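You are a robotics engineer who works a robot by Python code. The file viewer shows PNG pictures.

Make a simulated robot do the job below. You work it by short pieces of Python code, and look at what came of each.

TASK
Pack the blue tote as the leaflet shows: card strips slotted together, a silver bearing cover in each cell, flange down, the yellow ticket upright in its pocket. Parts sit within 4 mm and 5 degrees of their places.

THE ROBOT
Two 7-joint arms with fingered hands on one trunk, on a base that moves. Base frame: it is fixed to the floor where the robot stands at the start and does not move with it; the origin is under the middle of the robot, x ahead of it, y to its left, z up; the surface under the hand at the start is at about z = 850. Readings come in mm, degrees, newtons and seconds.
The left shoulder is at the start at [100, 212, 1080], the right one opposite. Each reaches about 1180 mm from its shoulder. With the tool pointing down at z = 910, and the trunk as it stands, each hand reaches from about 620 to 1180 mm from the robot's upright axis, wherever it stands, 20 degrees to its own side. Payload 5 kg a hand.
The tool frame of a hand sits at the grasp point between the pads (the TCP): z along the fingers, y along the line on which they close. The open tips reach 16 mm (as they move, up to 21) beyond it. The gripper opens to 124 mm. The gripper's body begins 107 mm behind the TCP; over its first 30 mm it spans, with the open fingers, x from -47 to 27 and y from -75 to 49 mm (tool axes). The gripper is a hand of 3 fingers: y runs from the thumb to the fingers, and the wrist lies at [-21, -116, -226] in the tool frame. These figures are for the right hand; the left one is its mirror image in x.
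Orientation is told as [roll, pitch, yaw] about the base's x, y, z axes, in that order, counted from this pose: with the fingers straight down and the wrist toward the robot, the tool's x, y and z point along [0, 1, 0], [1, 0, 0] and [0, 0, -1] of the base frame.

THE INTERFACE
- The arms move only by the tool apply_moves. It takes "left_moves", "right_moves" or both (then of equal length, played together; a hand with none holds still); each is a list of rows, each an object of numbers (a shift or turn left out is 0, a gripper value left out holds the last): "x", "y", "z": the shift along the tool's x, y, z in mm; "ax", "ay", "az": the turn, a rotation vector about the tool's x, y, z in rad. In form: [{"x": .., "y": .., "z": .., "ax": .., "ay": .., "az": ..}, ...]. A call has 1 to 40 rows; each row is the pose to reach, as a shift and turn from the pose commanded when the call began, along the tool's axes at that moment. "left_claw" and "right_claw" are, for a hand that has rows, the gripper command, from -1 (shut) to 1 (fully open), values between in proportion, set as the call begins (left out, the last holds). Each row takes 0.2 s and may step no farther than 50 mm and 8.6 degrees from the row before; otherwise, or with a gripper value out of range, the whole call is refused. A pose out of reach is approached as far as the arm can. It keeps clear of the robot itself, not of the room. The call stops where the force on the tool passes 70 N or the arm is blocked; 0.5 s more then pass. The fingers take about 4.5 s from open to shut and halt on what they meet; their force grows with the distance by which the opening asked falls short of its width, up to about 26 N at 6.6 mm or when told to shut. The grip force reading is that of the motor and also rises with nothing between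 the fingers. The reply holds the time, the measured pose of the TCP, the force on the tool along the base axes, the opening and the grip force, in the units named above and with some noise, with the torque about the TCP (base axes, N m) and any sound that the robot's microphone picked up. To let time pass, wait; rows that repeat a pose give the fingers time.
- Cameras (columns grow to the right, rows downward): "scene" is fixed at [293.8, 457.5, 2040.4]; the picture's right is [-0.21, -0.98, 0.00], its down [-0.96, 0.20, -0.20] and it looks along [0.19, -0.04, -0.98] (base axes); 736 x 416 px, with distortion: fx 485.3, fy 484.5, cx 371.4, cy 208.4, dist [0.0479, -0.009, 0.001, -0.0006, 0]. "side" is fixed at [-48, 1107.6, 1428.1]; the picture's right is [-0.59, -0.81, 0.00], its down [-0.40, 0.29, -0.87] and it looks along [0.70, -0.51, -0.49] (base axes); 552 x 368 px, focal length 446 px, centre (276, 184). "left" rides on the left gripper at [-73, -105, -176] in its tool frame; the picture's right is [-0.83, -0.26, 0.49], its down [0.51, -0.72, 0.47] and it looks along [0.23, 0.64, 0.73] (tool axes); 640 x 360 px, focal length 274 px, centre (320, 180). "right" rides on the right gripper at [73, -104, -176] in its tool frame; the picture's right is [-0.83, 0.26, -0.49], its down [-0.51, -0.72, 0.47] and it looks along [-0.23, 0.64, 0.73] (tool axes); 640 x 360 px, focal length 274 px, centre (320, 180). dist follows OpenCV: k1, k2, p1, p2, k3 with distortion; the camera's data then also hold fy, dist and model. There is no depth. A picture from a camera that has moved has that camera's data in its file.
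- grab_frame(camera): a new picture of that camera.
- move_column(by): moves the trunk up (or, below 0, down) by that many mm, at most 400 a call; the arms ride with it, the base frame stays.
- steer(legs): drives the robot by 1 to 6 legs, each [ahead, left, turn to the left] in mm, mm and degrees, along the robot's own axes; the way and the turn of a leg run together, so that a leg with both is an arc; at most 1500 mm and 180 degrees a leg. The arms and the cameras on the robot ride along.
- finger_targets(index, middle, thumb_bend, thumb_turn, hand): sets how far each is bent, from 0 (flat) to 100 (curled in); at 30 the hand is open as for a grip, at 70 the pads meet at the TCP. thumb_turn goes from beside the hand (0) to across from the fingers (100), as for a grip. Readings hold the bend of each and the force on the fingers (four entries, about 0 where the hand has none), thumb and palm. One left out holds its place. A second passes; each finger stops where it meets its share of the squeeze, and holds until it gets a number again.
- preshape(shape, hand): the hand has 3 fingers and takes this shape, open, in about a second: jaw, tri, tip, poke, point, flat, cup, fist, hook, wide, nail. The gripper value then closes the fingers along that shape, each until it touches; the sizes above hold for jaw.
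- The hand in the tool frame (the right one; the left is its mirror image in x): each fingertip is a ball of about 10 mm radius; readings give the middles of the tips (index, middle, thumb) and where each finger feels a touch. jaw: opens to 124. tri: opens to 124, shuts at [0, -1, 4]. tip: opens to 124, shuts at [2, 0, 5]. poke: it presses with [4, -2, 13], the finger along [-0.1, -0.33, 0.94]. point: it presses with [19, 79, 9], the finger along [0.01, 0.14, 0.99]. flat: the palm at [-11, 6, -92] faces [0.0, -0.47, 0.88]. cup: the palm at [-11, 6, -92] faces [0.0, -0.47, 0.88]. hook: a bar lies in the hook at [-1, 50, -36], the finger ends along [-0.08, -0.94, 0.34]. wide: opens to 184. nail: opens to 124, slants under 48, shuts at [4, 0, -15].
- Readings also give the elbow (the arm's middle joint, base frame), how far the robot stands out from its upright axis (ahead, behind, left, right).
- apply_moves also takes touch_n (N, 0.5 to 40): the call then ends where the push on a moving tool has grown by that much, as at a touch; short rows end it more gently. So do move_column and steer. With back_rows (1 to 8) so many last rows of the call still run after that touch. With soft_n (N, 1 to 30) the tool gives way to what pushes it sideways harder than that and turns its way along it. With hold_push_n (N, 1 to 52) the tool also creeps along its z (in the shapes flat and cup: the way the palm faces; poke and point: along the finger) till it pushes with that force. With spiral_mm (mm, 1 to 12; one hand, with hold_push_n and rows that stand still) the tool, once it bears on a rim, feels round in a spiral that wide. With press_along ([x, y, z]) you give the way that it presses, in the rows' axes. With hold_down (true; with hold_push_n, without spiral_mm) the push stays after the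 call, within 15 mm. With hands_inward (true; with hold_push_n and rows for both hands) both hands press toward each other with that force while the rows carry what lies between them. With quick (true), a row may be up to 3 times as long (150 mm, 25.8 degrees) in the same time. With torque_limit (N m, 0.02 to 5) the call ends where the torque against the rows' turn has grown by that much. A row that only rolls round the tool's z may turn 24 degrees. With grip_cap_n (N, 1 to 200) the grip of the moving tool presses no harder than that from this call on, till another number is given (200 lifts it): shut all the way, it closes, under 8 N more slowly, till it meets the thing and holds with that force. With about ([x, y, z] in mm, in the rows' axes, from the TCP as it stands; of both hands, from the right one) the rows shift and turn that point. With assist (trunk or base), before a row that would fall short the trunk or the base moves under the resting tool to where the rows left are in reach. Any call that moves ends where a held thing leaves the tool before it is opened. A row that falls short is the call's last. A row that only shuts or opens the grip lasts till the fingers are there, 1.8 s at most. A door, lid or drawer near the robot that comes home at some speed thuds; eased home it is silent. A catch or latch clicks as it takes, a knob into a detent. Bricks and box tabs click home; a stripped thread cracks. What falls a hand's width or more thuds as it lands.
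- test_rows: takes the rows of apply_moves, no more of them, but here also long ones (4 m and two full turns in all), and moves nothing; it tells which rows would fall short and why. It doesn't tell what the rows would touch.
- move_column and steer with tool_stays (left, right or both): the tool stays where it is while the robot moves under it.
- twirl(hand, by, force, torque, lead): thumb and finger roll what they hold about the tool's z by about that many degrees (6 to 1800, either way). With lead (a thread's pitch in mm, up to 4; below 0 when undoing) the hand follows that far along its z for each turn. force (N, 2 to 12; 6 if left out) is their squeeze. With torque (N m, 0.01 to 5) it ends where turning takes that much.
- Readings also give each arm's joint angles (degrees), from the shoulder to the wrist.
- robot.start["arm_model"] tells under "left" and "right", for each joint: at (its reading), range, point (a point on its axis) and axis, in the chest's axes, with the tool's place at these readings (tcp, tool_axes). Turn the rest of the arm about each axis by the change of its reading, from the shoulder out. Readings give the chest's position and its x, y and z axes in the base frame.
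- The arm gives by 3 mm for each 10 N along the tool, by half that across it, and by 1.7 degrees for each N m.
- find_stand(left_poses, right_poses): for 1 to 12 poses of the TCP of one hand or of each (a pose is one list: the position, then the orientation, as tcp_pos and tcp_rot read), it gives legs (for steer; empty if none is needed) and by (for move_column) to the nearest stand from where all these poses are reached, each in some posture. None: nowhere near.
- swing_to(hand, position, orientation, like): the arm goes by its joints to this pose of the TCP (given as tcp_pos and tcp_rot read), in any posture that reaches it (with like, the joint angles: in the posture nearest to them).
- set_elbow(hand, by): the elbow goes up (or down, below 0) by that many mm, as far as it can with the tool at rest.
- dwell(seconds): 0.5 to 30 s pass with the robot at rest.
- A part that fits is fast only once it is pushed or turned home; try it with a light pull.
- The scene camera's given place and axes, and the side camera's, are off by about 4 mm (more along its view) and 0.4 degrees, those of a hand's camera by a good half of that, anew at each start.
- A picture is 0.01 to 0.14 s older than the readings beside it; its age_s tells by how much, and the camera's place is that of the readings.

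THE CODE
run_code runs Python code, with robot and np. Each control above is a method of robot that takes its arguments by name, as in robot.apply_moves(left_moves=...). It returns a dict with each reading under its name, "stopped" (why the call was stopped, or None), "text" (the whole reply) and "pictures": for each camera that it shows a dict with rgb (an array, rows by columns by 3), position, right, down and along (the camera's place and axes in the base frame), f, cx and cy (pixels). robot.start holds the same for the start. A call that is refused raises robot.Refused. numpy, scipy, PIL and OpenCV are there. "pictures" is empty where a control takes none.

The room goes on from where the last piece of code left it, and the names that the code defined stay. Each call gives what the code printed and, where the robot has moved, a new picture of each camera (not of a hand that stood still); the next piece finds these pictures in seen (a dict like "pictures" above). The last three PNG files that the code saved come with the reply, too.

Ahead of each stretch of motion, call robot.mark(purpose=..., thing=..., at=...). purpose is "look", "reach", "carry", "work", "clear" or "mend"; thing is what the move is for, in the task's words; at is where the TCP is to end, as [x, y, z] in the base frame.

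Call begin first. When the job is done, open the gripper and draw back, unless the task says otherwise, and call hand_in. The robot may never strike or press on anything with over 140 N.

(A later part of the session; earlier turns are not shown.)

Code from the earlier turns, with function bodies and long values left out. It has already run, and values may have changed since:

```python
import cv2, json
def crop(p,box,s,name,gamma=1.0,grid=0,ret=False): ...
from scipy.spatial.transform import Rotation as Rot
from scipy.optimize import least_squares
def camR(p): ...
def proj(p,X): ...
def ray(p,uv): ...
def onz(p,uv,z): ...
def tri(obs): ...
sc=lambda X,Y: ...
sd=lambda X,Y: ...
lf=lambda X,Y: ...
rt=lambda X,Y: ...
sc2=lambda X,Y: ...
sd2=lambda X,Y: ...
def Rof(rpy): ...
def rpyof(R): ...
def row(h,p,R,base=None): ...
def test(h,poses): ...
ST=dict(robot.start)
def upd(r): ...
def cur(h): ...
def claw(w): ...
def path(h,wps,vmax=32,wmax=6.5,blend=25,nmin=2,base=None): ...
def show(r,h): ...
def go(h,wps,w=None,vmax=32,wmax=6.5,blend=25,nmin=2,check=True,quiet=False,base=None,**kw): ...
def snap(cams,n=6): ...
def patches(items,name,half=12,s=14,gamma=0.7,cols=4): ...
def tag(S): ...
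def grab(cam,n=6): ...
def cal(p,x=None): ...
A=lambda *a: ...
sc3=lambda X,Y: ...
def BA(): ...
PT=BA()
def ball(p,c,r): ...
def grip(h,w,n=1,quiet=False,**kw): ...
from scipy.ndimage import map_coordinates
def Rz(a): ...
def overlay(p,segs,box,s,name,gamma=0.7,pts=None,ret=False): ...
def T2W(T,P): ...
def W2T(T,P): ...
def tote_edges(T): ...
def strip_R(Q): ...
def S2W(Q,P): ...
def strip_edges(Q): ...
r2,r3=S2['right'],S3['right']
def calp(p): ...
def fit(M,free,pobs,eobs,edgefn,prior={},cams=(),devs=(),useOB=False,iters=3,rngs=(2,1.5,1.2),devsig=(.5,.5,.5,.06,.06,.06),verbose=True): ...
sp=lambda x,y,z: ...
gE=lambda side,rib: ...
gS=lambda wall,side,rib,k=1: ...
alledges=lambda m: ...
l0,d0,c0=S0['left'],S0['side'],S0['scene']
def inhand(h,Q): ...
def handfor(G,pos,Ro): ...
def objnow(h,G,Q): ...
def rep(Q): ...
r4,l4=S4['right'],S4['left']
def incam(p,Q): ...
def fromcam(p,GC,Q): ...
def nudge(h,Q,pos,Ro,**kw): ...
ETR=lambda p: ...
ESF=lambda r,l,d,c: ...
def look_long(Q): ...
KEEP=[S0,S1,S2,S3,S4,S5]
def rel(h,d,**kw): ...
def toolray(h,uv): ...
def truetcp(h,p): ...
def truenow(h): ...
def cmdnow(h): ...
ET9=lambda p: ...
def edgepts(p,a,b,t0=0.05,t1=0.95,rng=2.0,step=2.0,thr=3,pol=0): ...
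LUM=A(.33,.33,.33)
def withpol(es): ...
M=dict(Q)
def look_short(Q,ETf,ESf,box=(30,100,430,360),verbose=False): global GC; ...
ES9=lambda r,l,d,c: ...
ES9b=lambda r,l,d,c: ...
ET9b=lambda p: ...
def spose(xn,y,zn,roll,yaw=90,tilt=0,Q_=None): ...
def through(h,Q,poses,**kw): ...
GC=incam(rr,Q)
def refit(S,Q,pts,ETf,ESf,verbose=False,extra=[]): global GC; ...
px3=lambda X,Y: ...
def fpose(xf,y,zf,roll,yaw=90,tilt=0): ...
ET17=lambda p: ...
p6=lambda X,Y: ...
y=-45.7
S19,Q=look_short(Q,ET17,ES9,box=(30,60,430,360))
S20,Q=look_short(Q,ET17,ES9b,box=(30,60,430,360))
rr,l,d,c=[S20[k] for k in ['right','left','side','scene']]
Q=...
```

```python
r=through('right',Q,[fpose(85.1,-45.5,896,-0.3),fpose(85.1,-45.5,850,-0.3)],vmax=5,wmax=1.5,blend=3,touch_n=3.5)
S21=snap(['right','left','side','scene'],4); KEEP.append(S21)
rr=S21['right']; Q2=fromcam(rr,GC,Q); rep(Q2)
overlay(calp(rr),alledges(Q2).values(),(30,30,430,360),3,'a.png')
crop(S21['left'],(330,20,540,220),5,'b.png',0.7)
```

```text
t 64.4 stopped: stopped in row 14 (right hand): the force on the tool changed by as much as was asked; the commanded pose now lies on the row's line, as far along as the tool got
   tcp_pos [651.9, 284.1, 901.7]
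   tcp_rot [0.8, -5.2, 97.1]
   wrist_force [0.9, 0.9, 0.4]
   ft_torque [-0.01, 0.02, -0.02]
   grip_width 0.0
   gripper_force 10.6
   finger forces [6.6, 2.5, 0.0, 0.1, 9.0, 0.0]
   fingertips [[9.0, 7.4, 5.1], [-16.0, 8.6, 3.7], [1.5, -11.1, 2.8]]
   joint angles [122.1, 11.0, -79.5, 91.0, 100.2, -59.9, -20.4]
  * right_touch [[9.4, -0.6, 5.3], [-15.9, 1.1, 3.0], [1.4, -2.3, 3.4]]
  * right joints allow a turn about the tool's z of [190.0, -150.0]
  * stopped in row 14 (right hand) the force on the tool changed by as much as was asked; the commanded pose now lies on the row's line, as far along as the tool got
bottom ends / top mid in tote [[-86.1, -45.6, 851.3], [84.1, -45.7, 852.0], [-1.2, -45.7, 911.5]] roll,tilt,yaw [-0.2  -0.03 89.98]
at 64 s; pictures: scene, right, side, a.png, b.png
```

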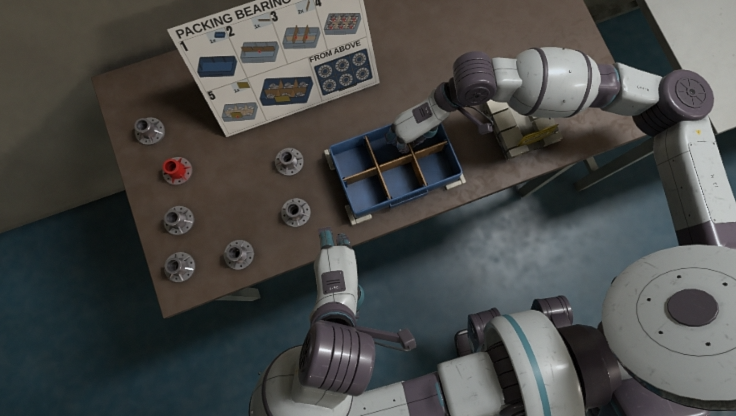

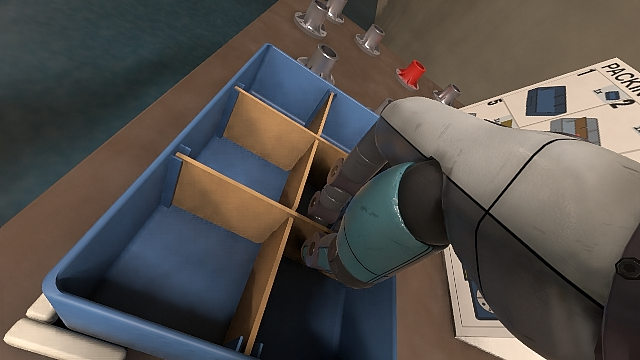

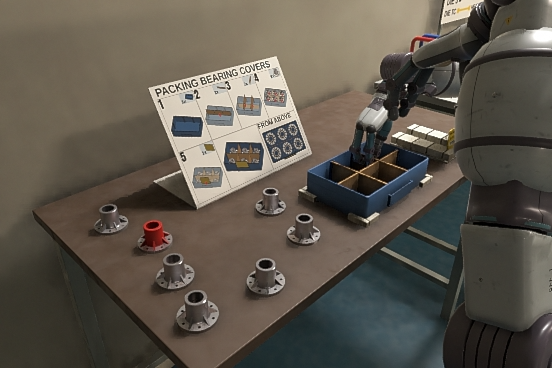

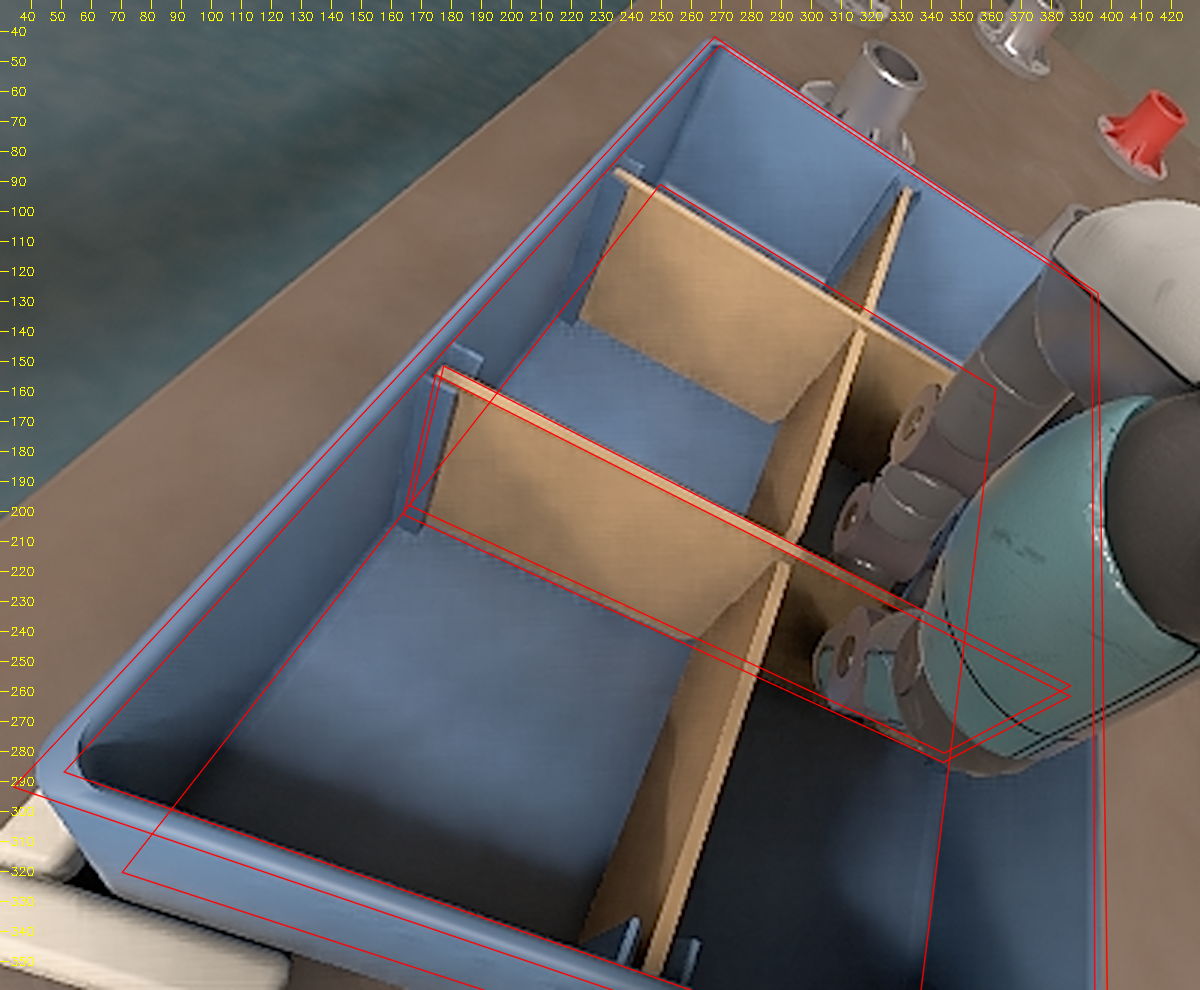

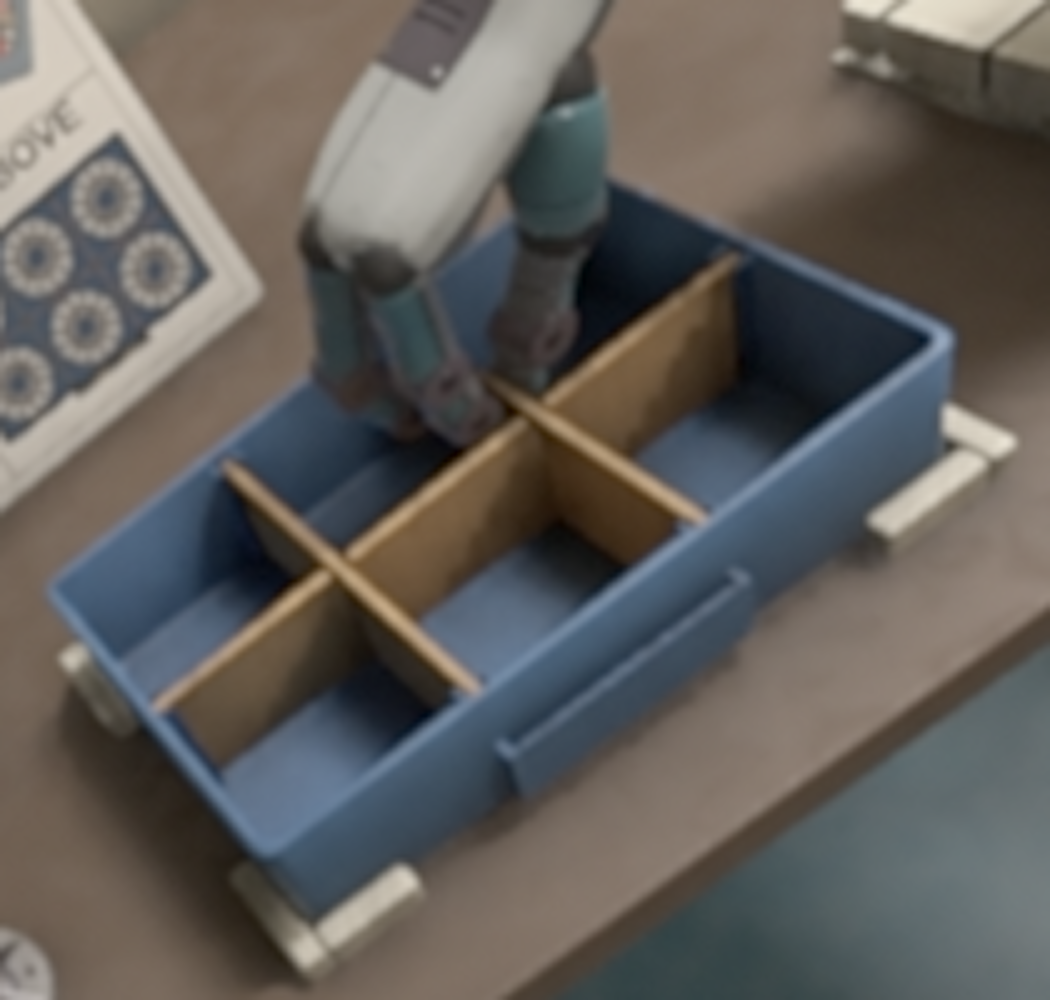

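```python
robot.mark(purpose='clear',thing='second short card strip',at=[620,10,1040])
r=grip('right',20,quiet=True); print(r['right_grip_width'],r['right_wrist_force'])
b=cmdnow('right')
r=go('right',[[b[0][0],b[0][1],1000,0,-4,97],[620,10,1040,0,0,55]],blend=[55],base=b,vmax=32,quiet=True)
robot.mark(purpose='reach',thing='silver bearing cover',at=[551,588,890])
r=upd(robot.preshape(shape='tip',hand='left')); show(r,'left')
S22=snap(['right','left','side','scene']); KEEP.append(S22)
crop(S22['left'],(0,0,640,360),2,'a.png',0.6,20)
crop(S22['side'],(360,20,480,140),8,'b.png',0.6,10)
def holeangle(ps,c,z):
    best=[]
    for rad in np.arange(27,32,0.5):
        for a0 in np.arange(0,60,0.5):
            a=np.radians(a0+np.arange(6)*60); X=np.c_[c[0]+rad*np.cos(a),c[1]+rad*np.sin(a),np.full(6,z)]; s=0
            for p in ps:
                q=calp(p); u=proj(q,X)-0.5
                v=q['position']-X; v=v/v[:,2:3]
                vis=np.array([min(np.linalg.norm((x+w*hh)[:2]-c[:2]) for hh in range(0,44,3))>21 for x,w in zip(X,v)])
                if 'dog' not in p:
                    g=p['f32'].mean(2); p['dog']=cv2.GaussianBlur(g,(0,0),2.0)-cv2.GaussianBlur(g,(0,0),0.6)
                s+=(map_coordinates(p['dog'],[u[:,1],u[:,0]],order=3,prefilter=False)*vis).sum()
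            best.append((s,a0,rad))
    return max(best)
for k in 'ABCDEF':
    print(k,PT['ct'+k],PT['cf'+k],holeangle([c0],PT['cf'+k],PT['cf'+k][2]),holeangle([d0],PT['cf'+k],PT['cf'+k][2]))
```

```text
20.7 [0.7, 0.7, 0.2]
t 69.9 stopped: None
   tcp_pos [348.1, 490.0, 1156.3]
   tcp_rot [0.1, 0.0, 0.0]
   wrist_force [0.2, 0.5, 0.7]
   ft_torque [0.02, 0.04, -0.02]
   grip_width 116.3
   gripper_force 0.1
   finger forces [0.0, 0.0, 0.1, 0.0, 0.0, 0.1]
   fingertips [[-0.3, 70.3, 3.2], [13.7, -3.0, -54.4], [-0.1, -71.6, 2.7]]
   joint angles [10.8, 76.6, 92.4, 131.1, 105.1, -115.5, 31.0]
A [681.71 583.51 895.61] [681.57 582.98 854.02] (np.float32(66.05729), np.float64(5.5), np.float64(29.0)) (np.float32(-19.137066), np.float64(11.0), np.float64(29.5))
B [548.78 589.17 895.5 ] [548.86 590.04 854.  ] (np.float32(78.57784), np.float64(33.5), np.float64(28.5)) (np.float32(22.371725), np.float64(34.0), np.float64(28.0))
C [474.71 743.49 895.59] [473.46 743.66 854.02] (np.float32(78.89389), np.float64(2.5), np.float64(28.5)) (np.float32(61.33052), np.float64(3.0), np.float64(28.0))
D [474.75 886.7  895.57] [473.45 886.9  853.99] (np.float32(55.625504), np.float64(38.5), np.float64(28.5)) (np.float32(128.90237), np.float64(38.5), np.float64(28.0))
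E [588.2  874.29 895.6 ] [588.39 874.35 854.01] (np.float32(52.287296), np.float64(39.5), np.float64(28.5)) (np.float32(97.08957), np.float64(39.5), np.float64(28.0))
F [832.95 914.91 895.57] [833.39 915.15 854.01] (np.float32(52.59146), np.float64(36.0), np.float64(28.5)) (np.float32(21.553347), np.float64(34.0), np.float64(27.0))
at 72 s; pictures: scene, right, left, side, a.png, b.png
```

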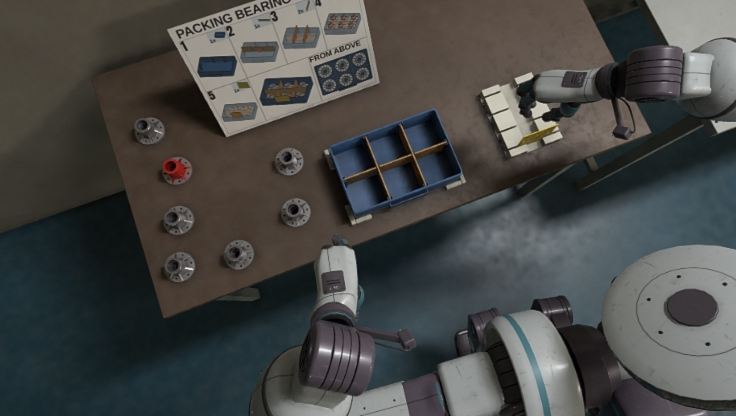

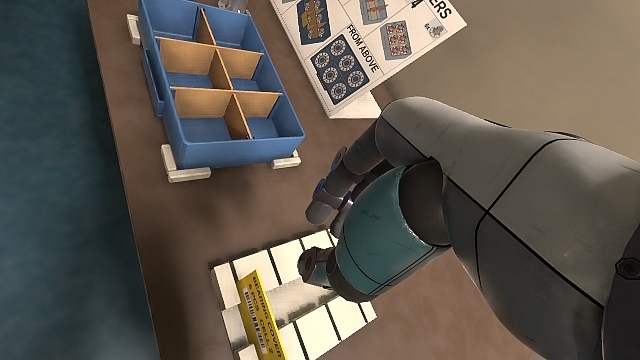

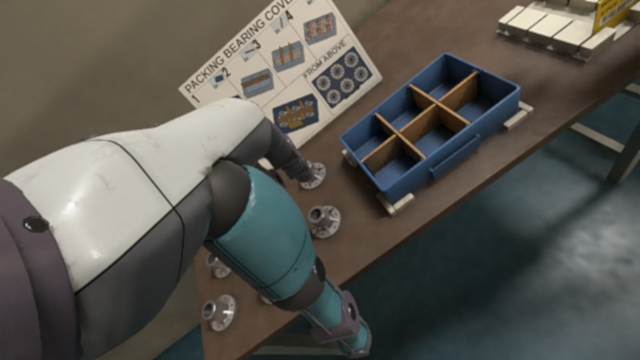

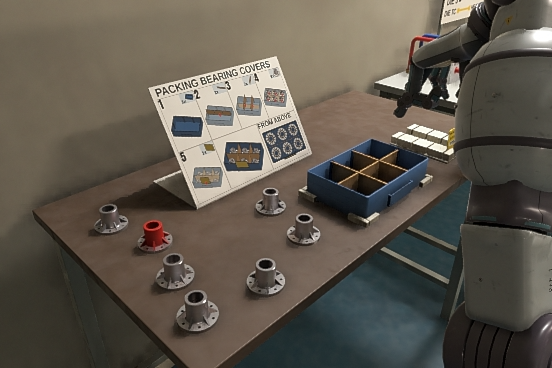

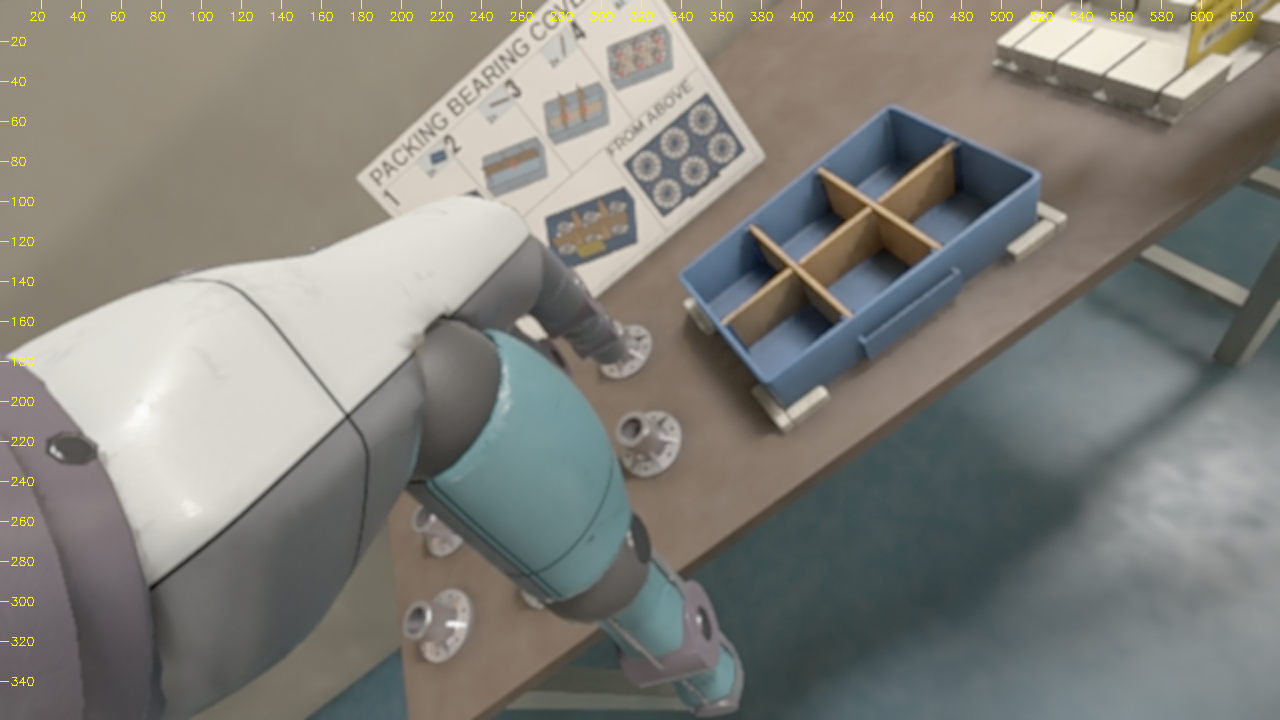

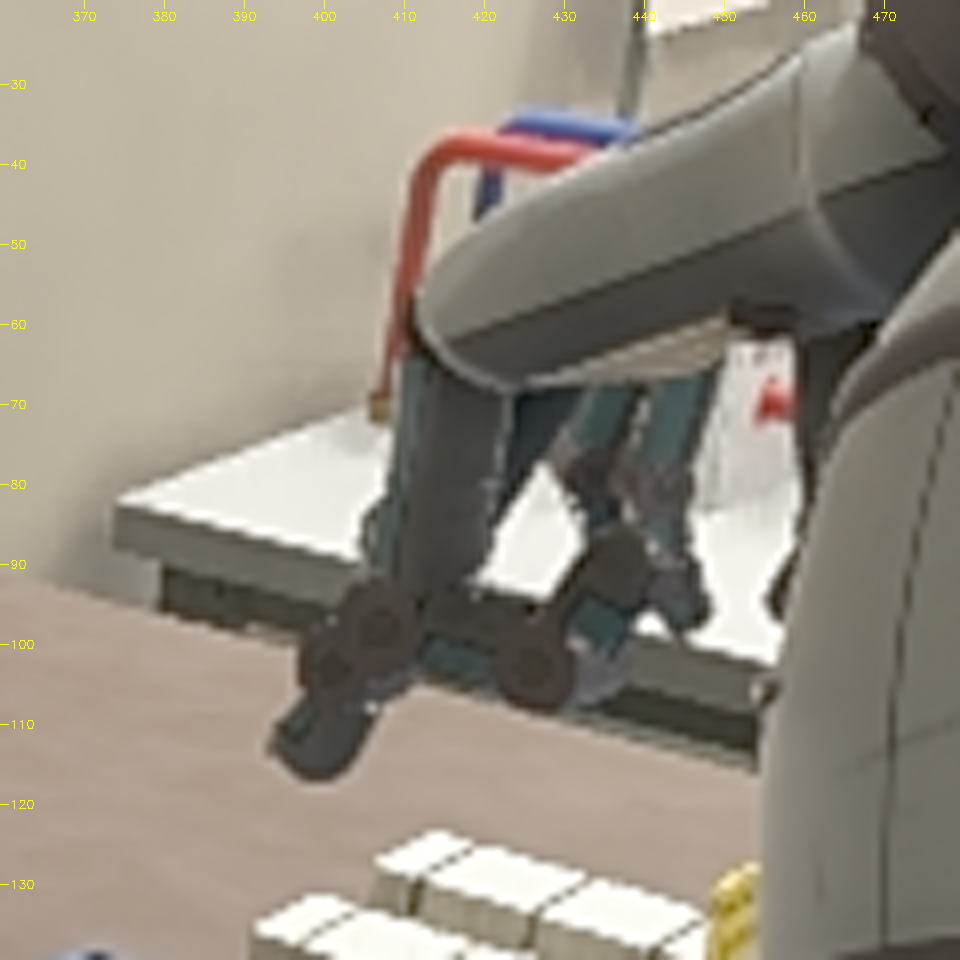

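```python
d=calp(S22['side']); pp,RR=cur('left')
print('tips',proj(d,pp+np.array(ST['left_fingertips'])@RR.T))
for nm,uv,x in [('mid pip',(407,98),27),('mid dip',(426.7,103),25),('mid dip bottom',(427,108.6),20),('mid pip bottom',(407,104),27),('idx dip',(401.5,103),10),('idx tip',(399,112),0)]:
    v=ray(d,uv); o=RR.T@(d['position']-pp); v=RR.T@v; print(nm,o+v*(x-o[0])/v[0])
print(truenow('left'),cur('left'))
HA={'A':5.5,'B':33.7,'C':2.7,'D':38.5,'E':39.5,'F':35.5}
print('A',holeangle([r3],PT['cfA'],854),holeangle([r4],PT['cfA'],854))
for k in 'ABCDEF':
    yw=-35.85+(HA[k]-39.15)%60; c=PT['ct'+k]
    for w in (yw-60,yw):
        t=robot.test_rows(left_moves=[row('left',q[:3],Rof(q[3:])) for q in [[c[0],c[1],980,0,0,w],[c[0],c[1],890,0,0,w],[c[0],c[1],980,0,0,w],[585,228,980,0,0,-36],[585,228,893,0,0,-36]]])
        print(k,round(w,1),t['text'].split('\n')[0])
```

```text
tips [[400.49 111.29]
 [436.71  91.56]
 [473.24 137.43]]
mid pip [ 27.    40.65 -34.58]
mid dip [ 25.     3.55 -36.19]
mid dip bottom [ 20.     4.57 -25.53]
mid pip bottom [ 27.    38.83 -24.84]
idx dip [ 10.    62.96 -16.2 ]
idx tip [ 0.   73.02  5.28]
(array([ 348.1,  490. , 1156.2]), array([[-0.,  1., -0.],
       [ 1.,  0.,  0.],
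       [ 0., -0., -1.]])) (array([ 348.1,  490. , 1156.3]), array([[ 0.,  1.,  0.],
       [ 1.,  0.,  0.],
       [ 0.,  0., -1.]]))
A (np.float32(147.14517), np.float64(5.5), np.float64(28.5)) (np.float32(196.8483), np.float64(5.5), np.float64(29.5))
A -69.5 every row is in reach
A -9.5 every row is in reach
B -41.3 every row is in reach
B 18.7 every row is in reach
C -72.3 every row is in reach
C -12.3 every row is in reach
D -36.5 every row is in reach
D 23.5 every row is in reach
E -95.5 left hand would fall short: row 1, 2, 3 (row 1: joint 5, 6 at its end (1 is at the shoulder); short by 29.0 mm and 6.0 degrees; another posture of the arm reaches the last pose; with assist the robot looks for a place from which the rows are in reach)
E -35.5 every row is in reach
F -39.5 left hand would fall short: row 1, 2, 3, 4 (row 1: the arm is stretched; short by 112.0 mm and 7.0 degrees; another posture of the arm reaches the last pose; with assist the robot looks for a place from which the rows are in reach)
F 20.5 left hand would fall short: row 1, 3 (row 1: the arm is stretched; short by 8.0 mm and 0.0 degrees; another posture of the arm reaches the last pose; with assist the robot looks for a place from which the rows are in reach)
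at 76 s; pictures: scene, side
```

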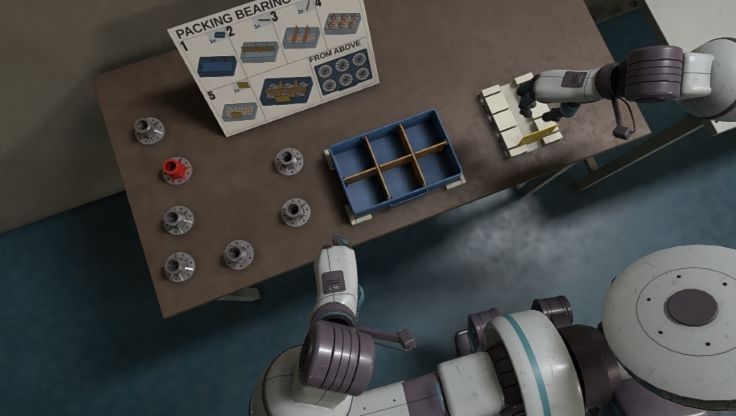

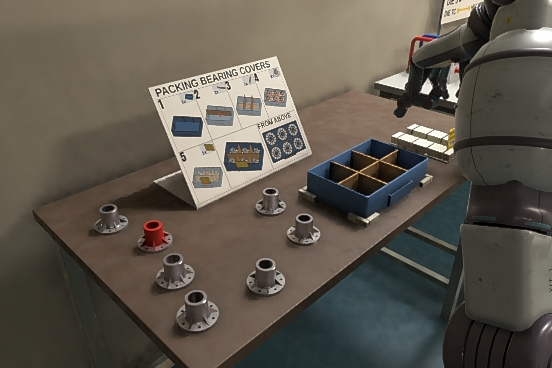

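```python
PY={'A':-9.5,'B':-41.3,'C':-12.3,'D':-36.5,'E':-35.5,'F':20.5}
CP={k:(PT['ct'+k]+PT['cf'+k])[:2]/2 for k in 'ABCDEF'}
k='B'; c=CP[k]
robot.mark(purpose='reach',thing='first silver bearing cover',at=[float(c[0]),float(c[1]),892])
r=go('left',[[c[0]-10,c[1]-5,985,0,-3,PY[k]],[c[0],c[1],922,0,-3,PY[k]]],w=56,blend=[40],base=cmdnow('left'),vmax=32,grip_cap_n=12)
print(truenow('left')[0],c)
S23=snap(['left','side','scene']); KEEP.append(S23)
def circ(c,r,z,n=48):
    a=np.linspace(0,2*np.pi,n+1); return np.c_[c[0]+r*np.cos(a),c[1]+r*np.sin(a),np.full(n+1,z)]
def covmodel(c,zt): return [circ(c,18.3,zt),circ(c,12.5,zt),circ(c,36,zt-41.6)]
overlay(calp(S23['left']),covmodel(c,895.6),(240,170,420,330),6,'a.png')
overlay(calp(S23['side']),covmodel(c,895.6),(250,140,370,260),8,'b.png')
```

```text
t 79.8 stopped: None
   tcp_pos [549.9, 590.0, 921.4]
   tcp_rot [0.0, -2.9, -41.4]
   wrist_force [-0.6, 0.4, -0.7]
   ft_torque [-0.04, 0.01, -0.01]
   grip_width 56.6
   gripper_force 0.1
   finger forces [0.0, 0.1, 0.0, 0.0, 0.0, 0.0]
   fingertips [[0.2, 36.7, 4.8], [13.3, -3.6, -56.9], [0.0, -39.3, 4.3]]
   joint angles [1.1, 73.7, 56.2, 106.9, 106.0, -79.7, -35.4]
  * left joints allow a turn about the tool's z of [140.0, -130.0]
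[549.12 590.73 922.91] [548.82 589.6 ]
at 80 s; pictures: scene, left, side, a.png, b.png
```

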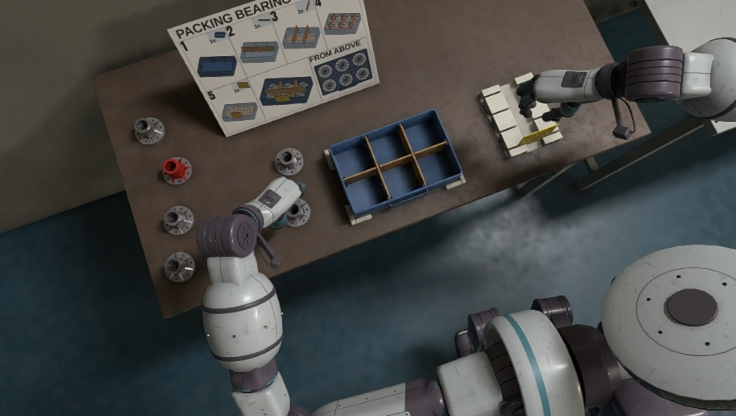

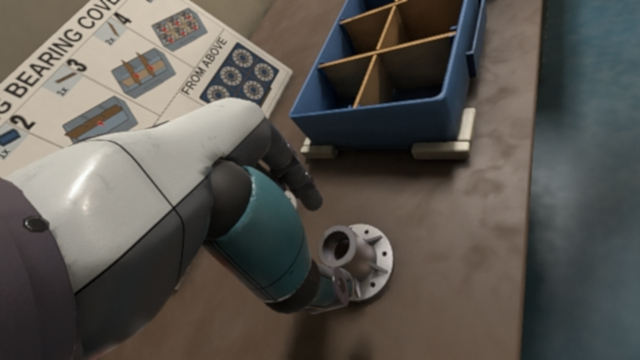

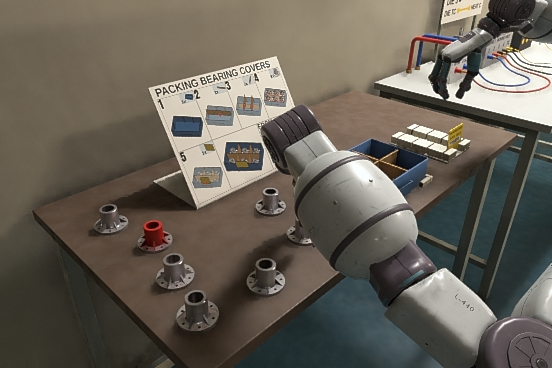

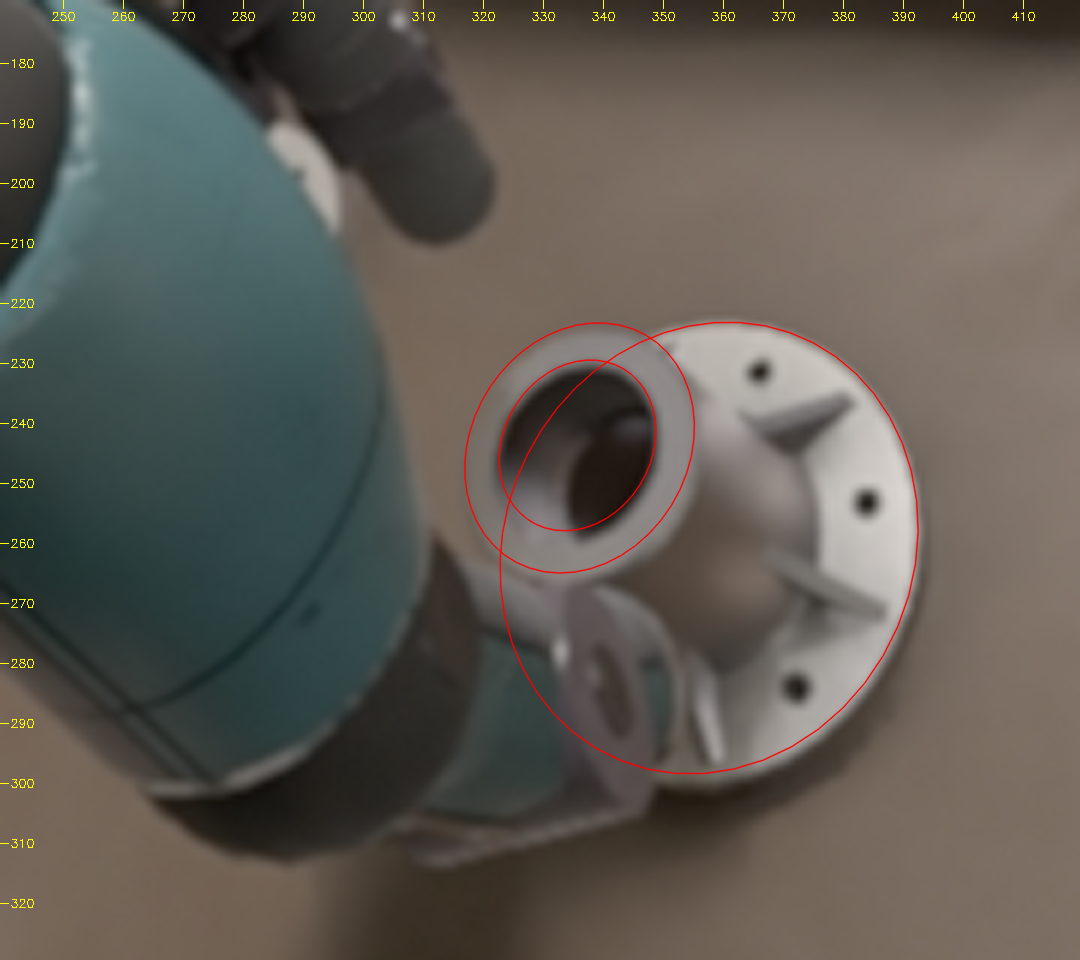

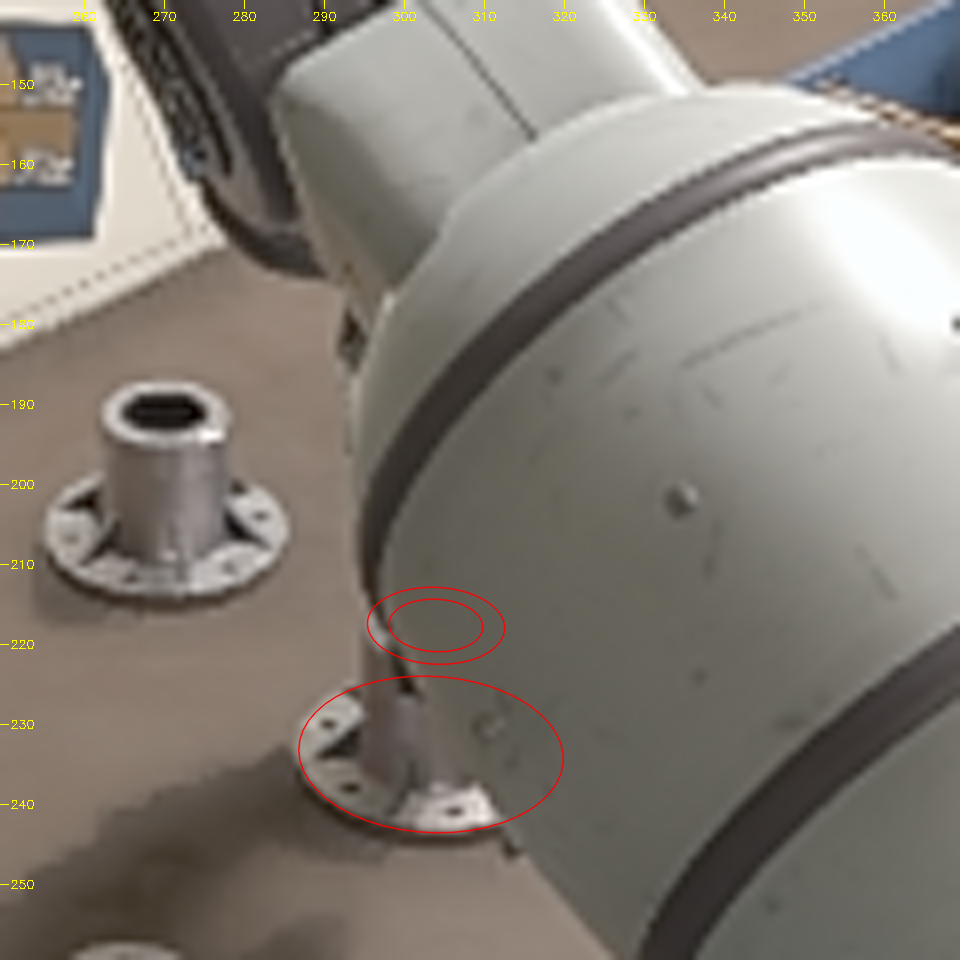

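```python
l=S23['left']; q=calp(l); pp,RR=truetcp('left',l)
tips=pp+np.array(ST['left_fingertips'])@RR.T
print(proj(q,tips))
def circ_edges(q,c,r,z,a0,a1,pol,rng=2.5,n=24,Rc=np.eye(3)):
    out=[]
    for a in np.radians(np.linspace(a0,a1,n)):
        e=Rc@A(np.cos(a),np.sin(a),0); t=Rc@A(-np.sin(a),np.cos(a),0); X=A(c[0],c[1],z)+r*e
        o=edgepts(q,X-t*0.5,X+t*0.5,0.4,0.6,rng,pol=(LUM,e*pol),thr=5)
        if o: out.append(o[0][1])
    return np.array(out)
def circfit(q,U,z,r=None):
    X=np.array([onz(q,u,z)[:2] for u in U])
    f=lambda x:np.linalg.norm(X-x[:2],axis=1)-(x[2] if r is None else r)
    c=X.mean(0); s=least_squares(f,np.r_[CF0,15],loss='soft_l1',f_scale=0.3); return s.x,np.median(np.abs(s.fun))
CF0=c
print('bore',circfit(q,circ_edges(q,c,12.5,895.6,0,345,1),895.6))
print('flange',circfit(q,circ_edges(q,c,36,854,-215,-45,-1),854))
hb=circfit(q,circ_edges(q,c,12.5,895.6,0,345,1),895.6)[0]
print('hub in hand (yaw only)',Rof([0,0,ST['left_tcp_rot'][2]]).T@(A(hb[0],hb[1],895.6)-pp))
overlay(q,[circ(hb,hb[2],895.6)]+list(tote_edges(M).values()),(260,0,520,330),3,'a.png')
patches([(q,proj(q,tips[0])[0],[ball(q,t,10) for t in tips])],'b.png',half=24,s=9,cols=1)
```

```text
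[[310.46 199.6 ]
 [258.38 217.76]
 [336.36 282.46]]
bore (array([548.12, 590.82,  12.85]), np.float64(0.07302815840570887))
flange (array([549.14, 590.88,  36.74]), np.float64(0.05265559729139113))
hub in hand (yaw only) [-0.59 -0.81 27.31]
at 80 s; pictures: a.png, b.png
```

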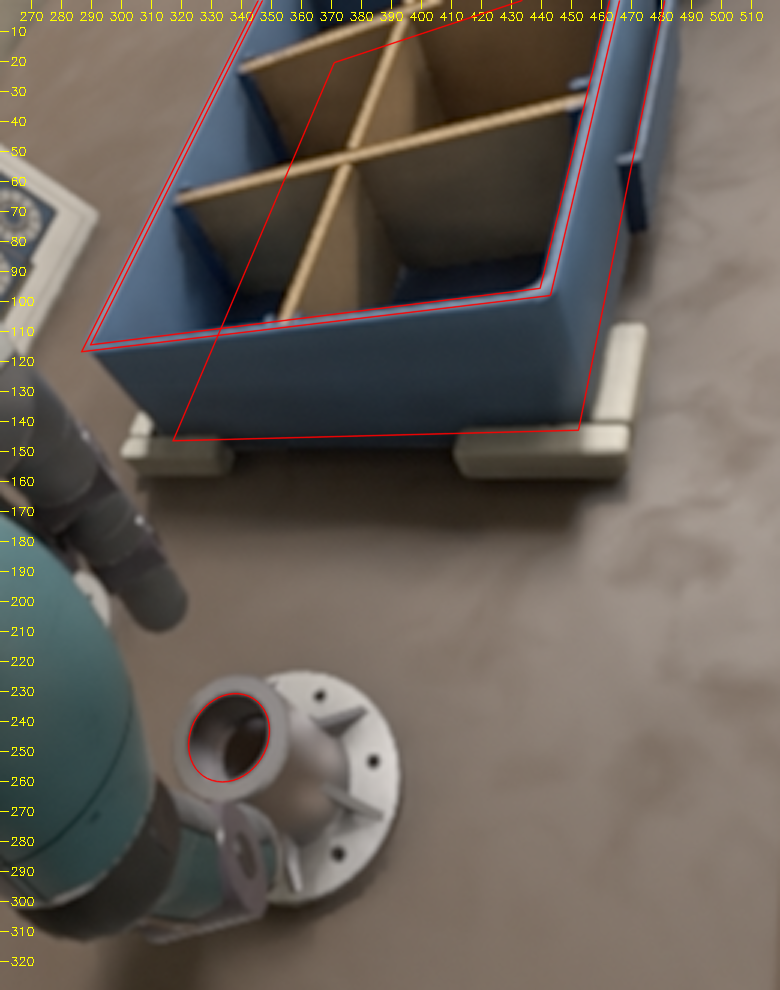

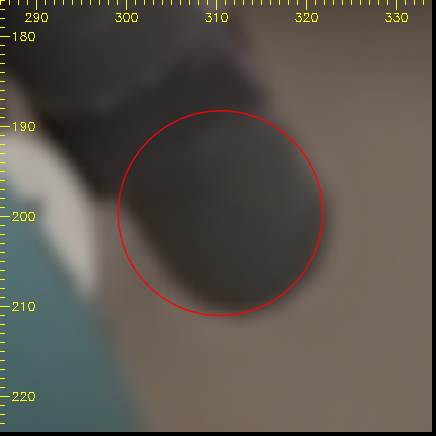

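```python
r=rel('left',[0,0,-31.3],vmax=12,quiet=True)
print(truenow('left')[0])
r=grip('left',0,1)
S24=snap(['left'],3); KEEP.append(S24)
overlay(calp(S24['left']),covmodel(hb,895.6),(240,170,420,330),6,'a.png')
```

```text
[548.37 589.19 890.19]
t 82.8 stopped: None
   tcp_pos [549.6, 589.7, 889.5]
   tcp_rot [0.0, -3.1, -41.3]
   wrist_force [1.1, -0.8, -0.5]
   ft_torque [-0.01, -0.03, 0.01]
   grip_width 33.7
   gripper_force 12.4
   finger forces [10.0, 0.1, 0.1, 0.0, 10.2, 0.1]
   fingertips [[-1.6, 24.9, 5.3], [12.9, -4.7, -63.7], [-1.1, -28.1, 3.4]]
   joint angles [0.5, 72.2, 53.8, 107.4, 104.7, -77.3, -37.0]
  * left_mean force [-0.03, -0.02, 0.07]
  * left_touch [[0.3, 18.7, 4.6], None, [-2.7, -19.4, 4.3]]
  * right_mean force [0.08, -0.05, -0.09]
  * left joints allow a turn about the tool's z of [150.0, -140.0]
at 83 s; pictures: scene, left, side, a.png
```

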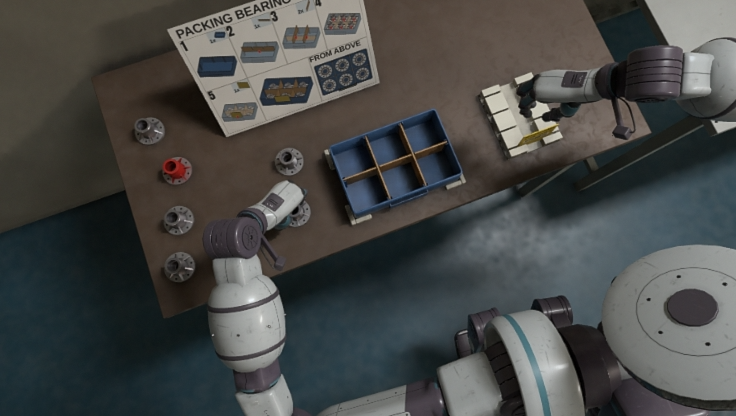

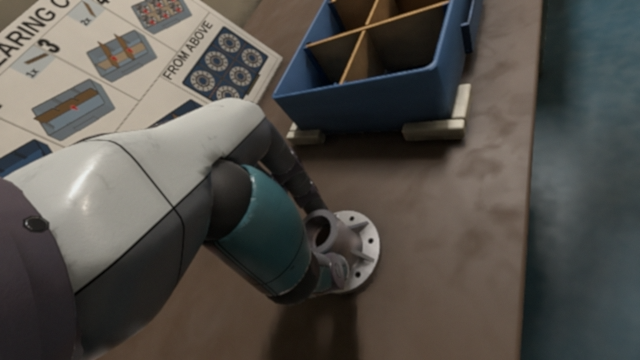

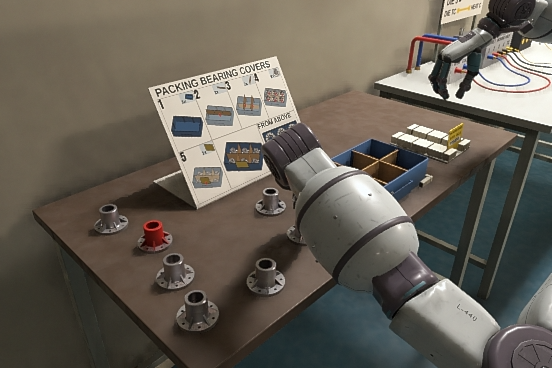

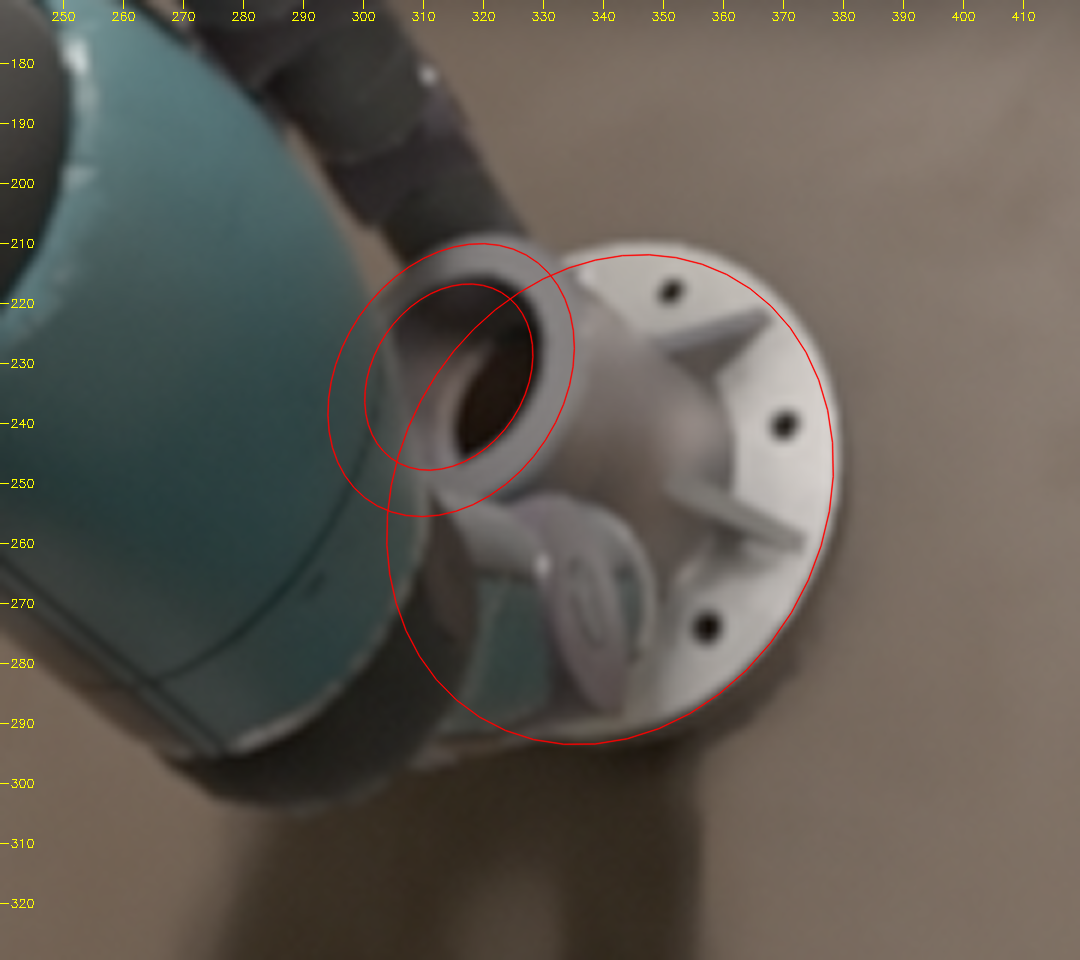

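```python
CELL={'NR':(-43.9,-91.6),'FR':(43.9,-91.6),'NM':(-43.9,0),'FM':(43.9,0),'NL':(-43.9,91.6),'FL':(43.9,91.6)}
YP=M['yaw']-45
def blob(p,uv,rad=5):
    g=p['f32'].mean(2); dog=cv2.GaussianBlur(g,(0,0),3.5)-cv2.GaussianBlur(g,(0,0),1.2)
    x,y=int(uv[0]),int(uv[1]); w=dog[y-rad:y+rad+1,x-rad:x+rad+1]; j,i=np.unravel_index(w.argmax(),w.shape)
    if w.max()<5 or i in(0,2*rad) or j in(0,2*rad): return None
    x+=i-rad;y+=j-rad; w=np.clip(dog[y-3:y+4,x-3:x+4]-0.5*w.max(),0,None); yy,xx=np.mgrid[-3:4,-3:4]
    return A(x+.5+(w*xx).sum()/w.sum(),y+.5+(w*yy).sum()/w.sum())
DIM=dict(rb=12.85,rf=36.74,rh=28.9,h=41.6)
def covfit(p,top,Rc,name='a.png'):
    "top: hub top centre, Rc: cover axes (x toward a hole); first guess. Left hand camera."
    q=calp(p); _,RR=truetcp('left',p); yw=rpyof(RR)[2]; top0=top.copy(); vd=top-q['position']; vd/=np.linalg.norm(vd)
    for rng,rad in((3,7),(2,3),(1.5,3)):
        sp_=np.degrees(np.arctan2(Rc[1,0],Rc[0,0])); fc=top-Rc[:,2]*DIM['h']
        Ub=circ_edges(q,top,DIM['rb'],top[2],yw-sp_-140,yw-sp_+10,1,rng,14,Rc)
        Uf=circ_edges(q,fc,DIM['rf'],fc[2],yw-sp_-135,yw-sp_-20,-1,rng,14,Rc) if rad==3 else []
        H=[]
        for i in range(6):
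            a=sp_+60*i; rel_=(a-yw+180)%360-180
            if -158<rel_<-15:
                X=A(DIM['rh']*np.cos(np.radians(60*i)),DIM['rh']*np.sin(np.radians(60*i)),-DIM['h']); u=blob(q,proj(q,top+Rc@X)[0],rad)
                if u is not None: H.append((X,u))
        Db=[ray(q,u) for u in Ub]; Df=[ray(q,u) for u in Uf]
        def f(x):
            t=top+x[:3]; R=Rot.from_rotvec(np.radians(x[3:])).as_matrix()@Rc; n=R[:,2]; res=[[(t-top0)@vd/0.3],x[3:]/10]
            for D,cc,r_ in((Db,t,DIM['rb']),(Df,t-n*DIM['h'],DIM['rf'])):
                res.append([(np.linalg.norm(q['position']+d*((cc-q['position'])@n)/(d@n)-cc)-r_)/0.3 for d in D])
            for X,u in H: res.append((proj(q,t+R@X)[0]-u)/0.25)
            return np.concatenate(res)
        s=least_squares(f,np.zeros(6),loss='soft_l1'); top=top+s.x[:3]; Rc=Rot.from_rotvec(np.radians(s.x[3:])).as_matrix()@Rc
    print('fit n',len(Ub),len(Uf),len(H),'rms %.2f'%np.sqrt(np.mean(s.fun**2)),'lean',np.degrees(Rc[:2,2]@Rz(M['yaw'])[:2,:2]),'spin %.1f'%((np.degrees(np.arctan2(Rc[1,0],Rc[0,0]))-M['yaw']-90+30)%60-30))
    a=np.radians(np.arange(6)*60)
    segs=[top+circ((0,0),DIM['rb'],0)@Rc.T,top+circ((0,0),DIM['rf'],-DIM['h'])@Rc.T]+[top+circ((DIM['rh']*np.cos(b),DIM['rh']*np.sin(b)),2.5,-DIM['h'],12)@Rc.T for b in a]
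    if name: overlay(q,segs+gridsegs(),(240,120,480,360),4,name)
    return top,Rc
def gridsegs():
    E=tote_edges(M); o=[E[k] for k in E if k[0] in 'oi']
    for e in(-1.5,1.5):
        o.append(T2W(M,[[e,135,912.2],[e,-135,912.2]]))
        for y in(-45.6,45.6): o.append(T2W(M,[[85,y+e,912.2],[-85,y+e,912.2]]))
    return o
def tocam(p,top,Rc): q=calp(p); R=camR(q); return R@(top-q['position']),R@Rc
def frcam(p,g): q=calp(p); R=camR(q); return q['position']+R.T@g[0],R.T@g[1]
top,Rc=covfit(S24['left'],A(hb[0],hb[1],895.6),Rz(HA['B']),'b.png'); print(top)
GV=tocam(S24['left'],top,Rc)
def carry(cell,top,via=[],zt=985,blend=None):
    b=cmdnow('left'); pp,RR=truenow('left'); rp=rpyof(RR)
    off=Rz(YP-rp[2])@(pp-top); c=T2W(M,[*CELL[cell],0])[0]+off
    robot.mark(purpose='carry',thing='silver bearing cover',at=[float(c[0]),float(c[1]),894])
    w=[[b[0][0],b[0][1],zt,0,rp[1],rp[2]]]+via+[[c[0],c[1],zt,0,rp[1],YP],[c[0],c[1],pp[2]+76,0,rp[1],YP]]
    return go('left',w,blend=blend or [30]+[60]*len(via)+[30],base=b,vmax=30)
r=carry('NR',top)
def covlook(cell,name='a.png',cams=['left']):
    global GV
    S=snap(cams,4); KEEP.append(S); l=S['left']
    top,Rc=covfit(l,*frcam(l,GV),name); GV=tocam(l,top,Rc)
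    print('top off',W2T(M,top)-A(*CELL[cell],0),'bottom off',W2T(M,top-46*Rc[:,2])-A(*CELL[cell],0))
    return S,top,Rc
S,top,Rc=covlook('NR',cams=['left','right','scene'])
segs=[top+circ((0,0),18.3,0)@Rc.T,top+circ((0,0),DIM['rf'],-DIM['h'])@Rc.T]
overlay(calp(S['right']),segs+gridsegs(),(120,0,320,180),5,'c.png')
```

```text
fit n 14 14 2 rms 0.72 lean [-1.43  0.  ] spin -4.3
[547.82 589.54 895.19]
t 86.9 stopped: None
   tcp_pos [585.1, 229.0, 966.8]
   tcp_rot [-0.1, -2.6, -35.9]
   wrist_force [0.2, 0.4, -0.6]
   ft_torque [0.03, -0.01, 0.03]
   grip_width 33.7
   gripper_force 12.1
   finger forces [9.9, 0.0, 0.0, 0.1, 10.1, 0.0]
   fingertips [[-1.6, 24.9, 5.3], [12.9, -2.9, -70.6], [-1.1, -28.1, 3.4]]
   joint angles [-3.3, 105.6, 52.0, 134.4, 90.5, -52.4, 25.1]
  * left_touch [[0.4, 17.9, 3.9], None, [-2.8, -20.7, 4.1]]
  * left joints allow a turn about the tool's z of [200.0, -140.0]
fit n 14 14 2 rms 0.65 lean [-0.92  0.14] spin 0.8
top off [  0.02   0.98 970.78] bottom off [  0.76   0.87 924.79]
at 87 s; pictures: scene, left, side, b.png, a.png, c.png
```

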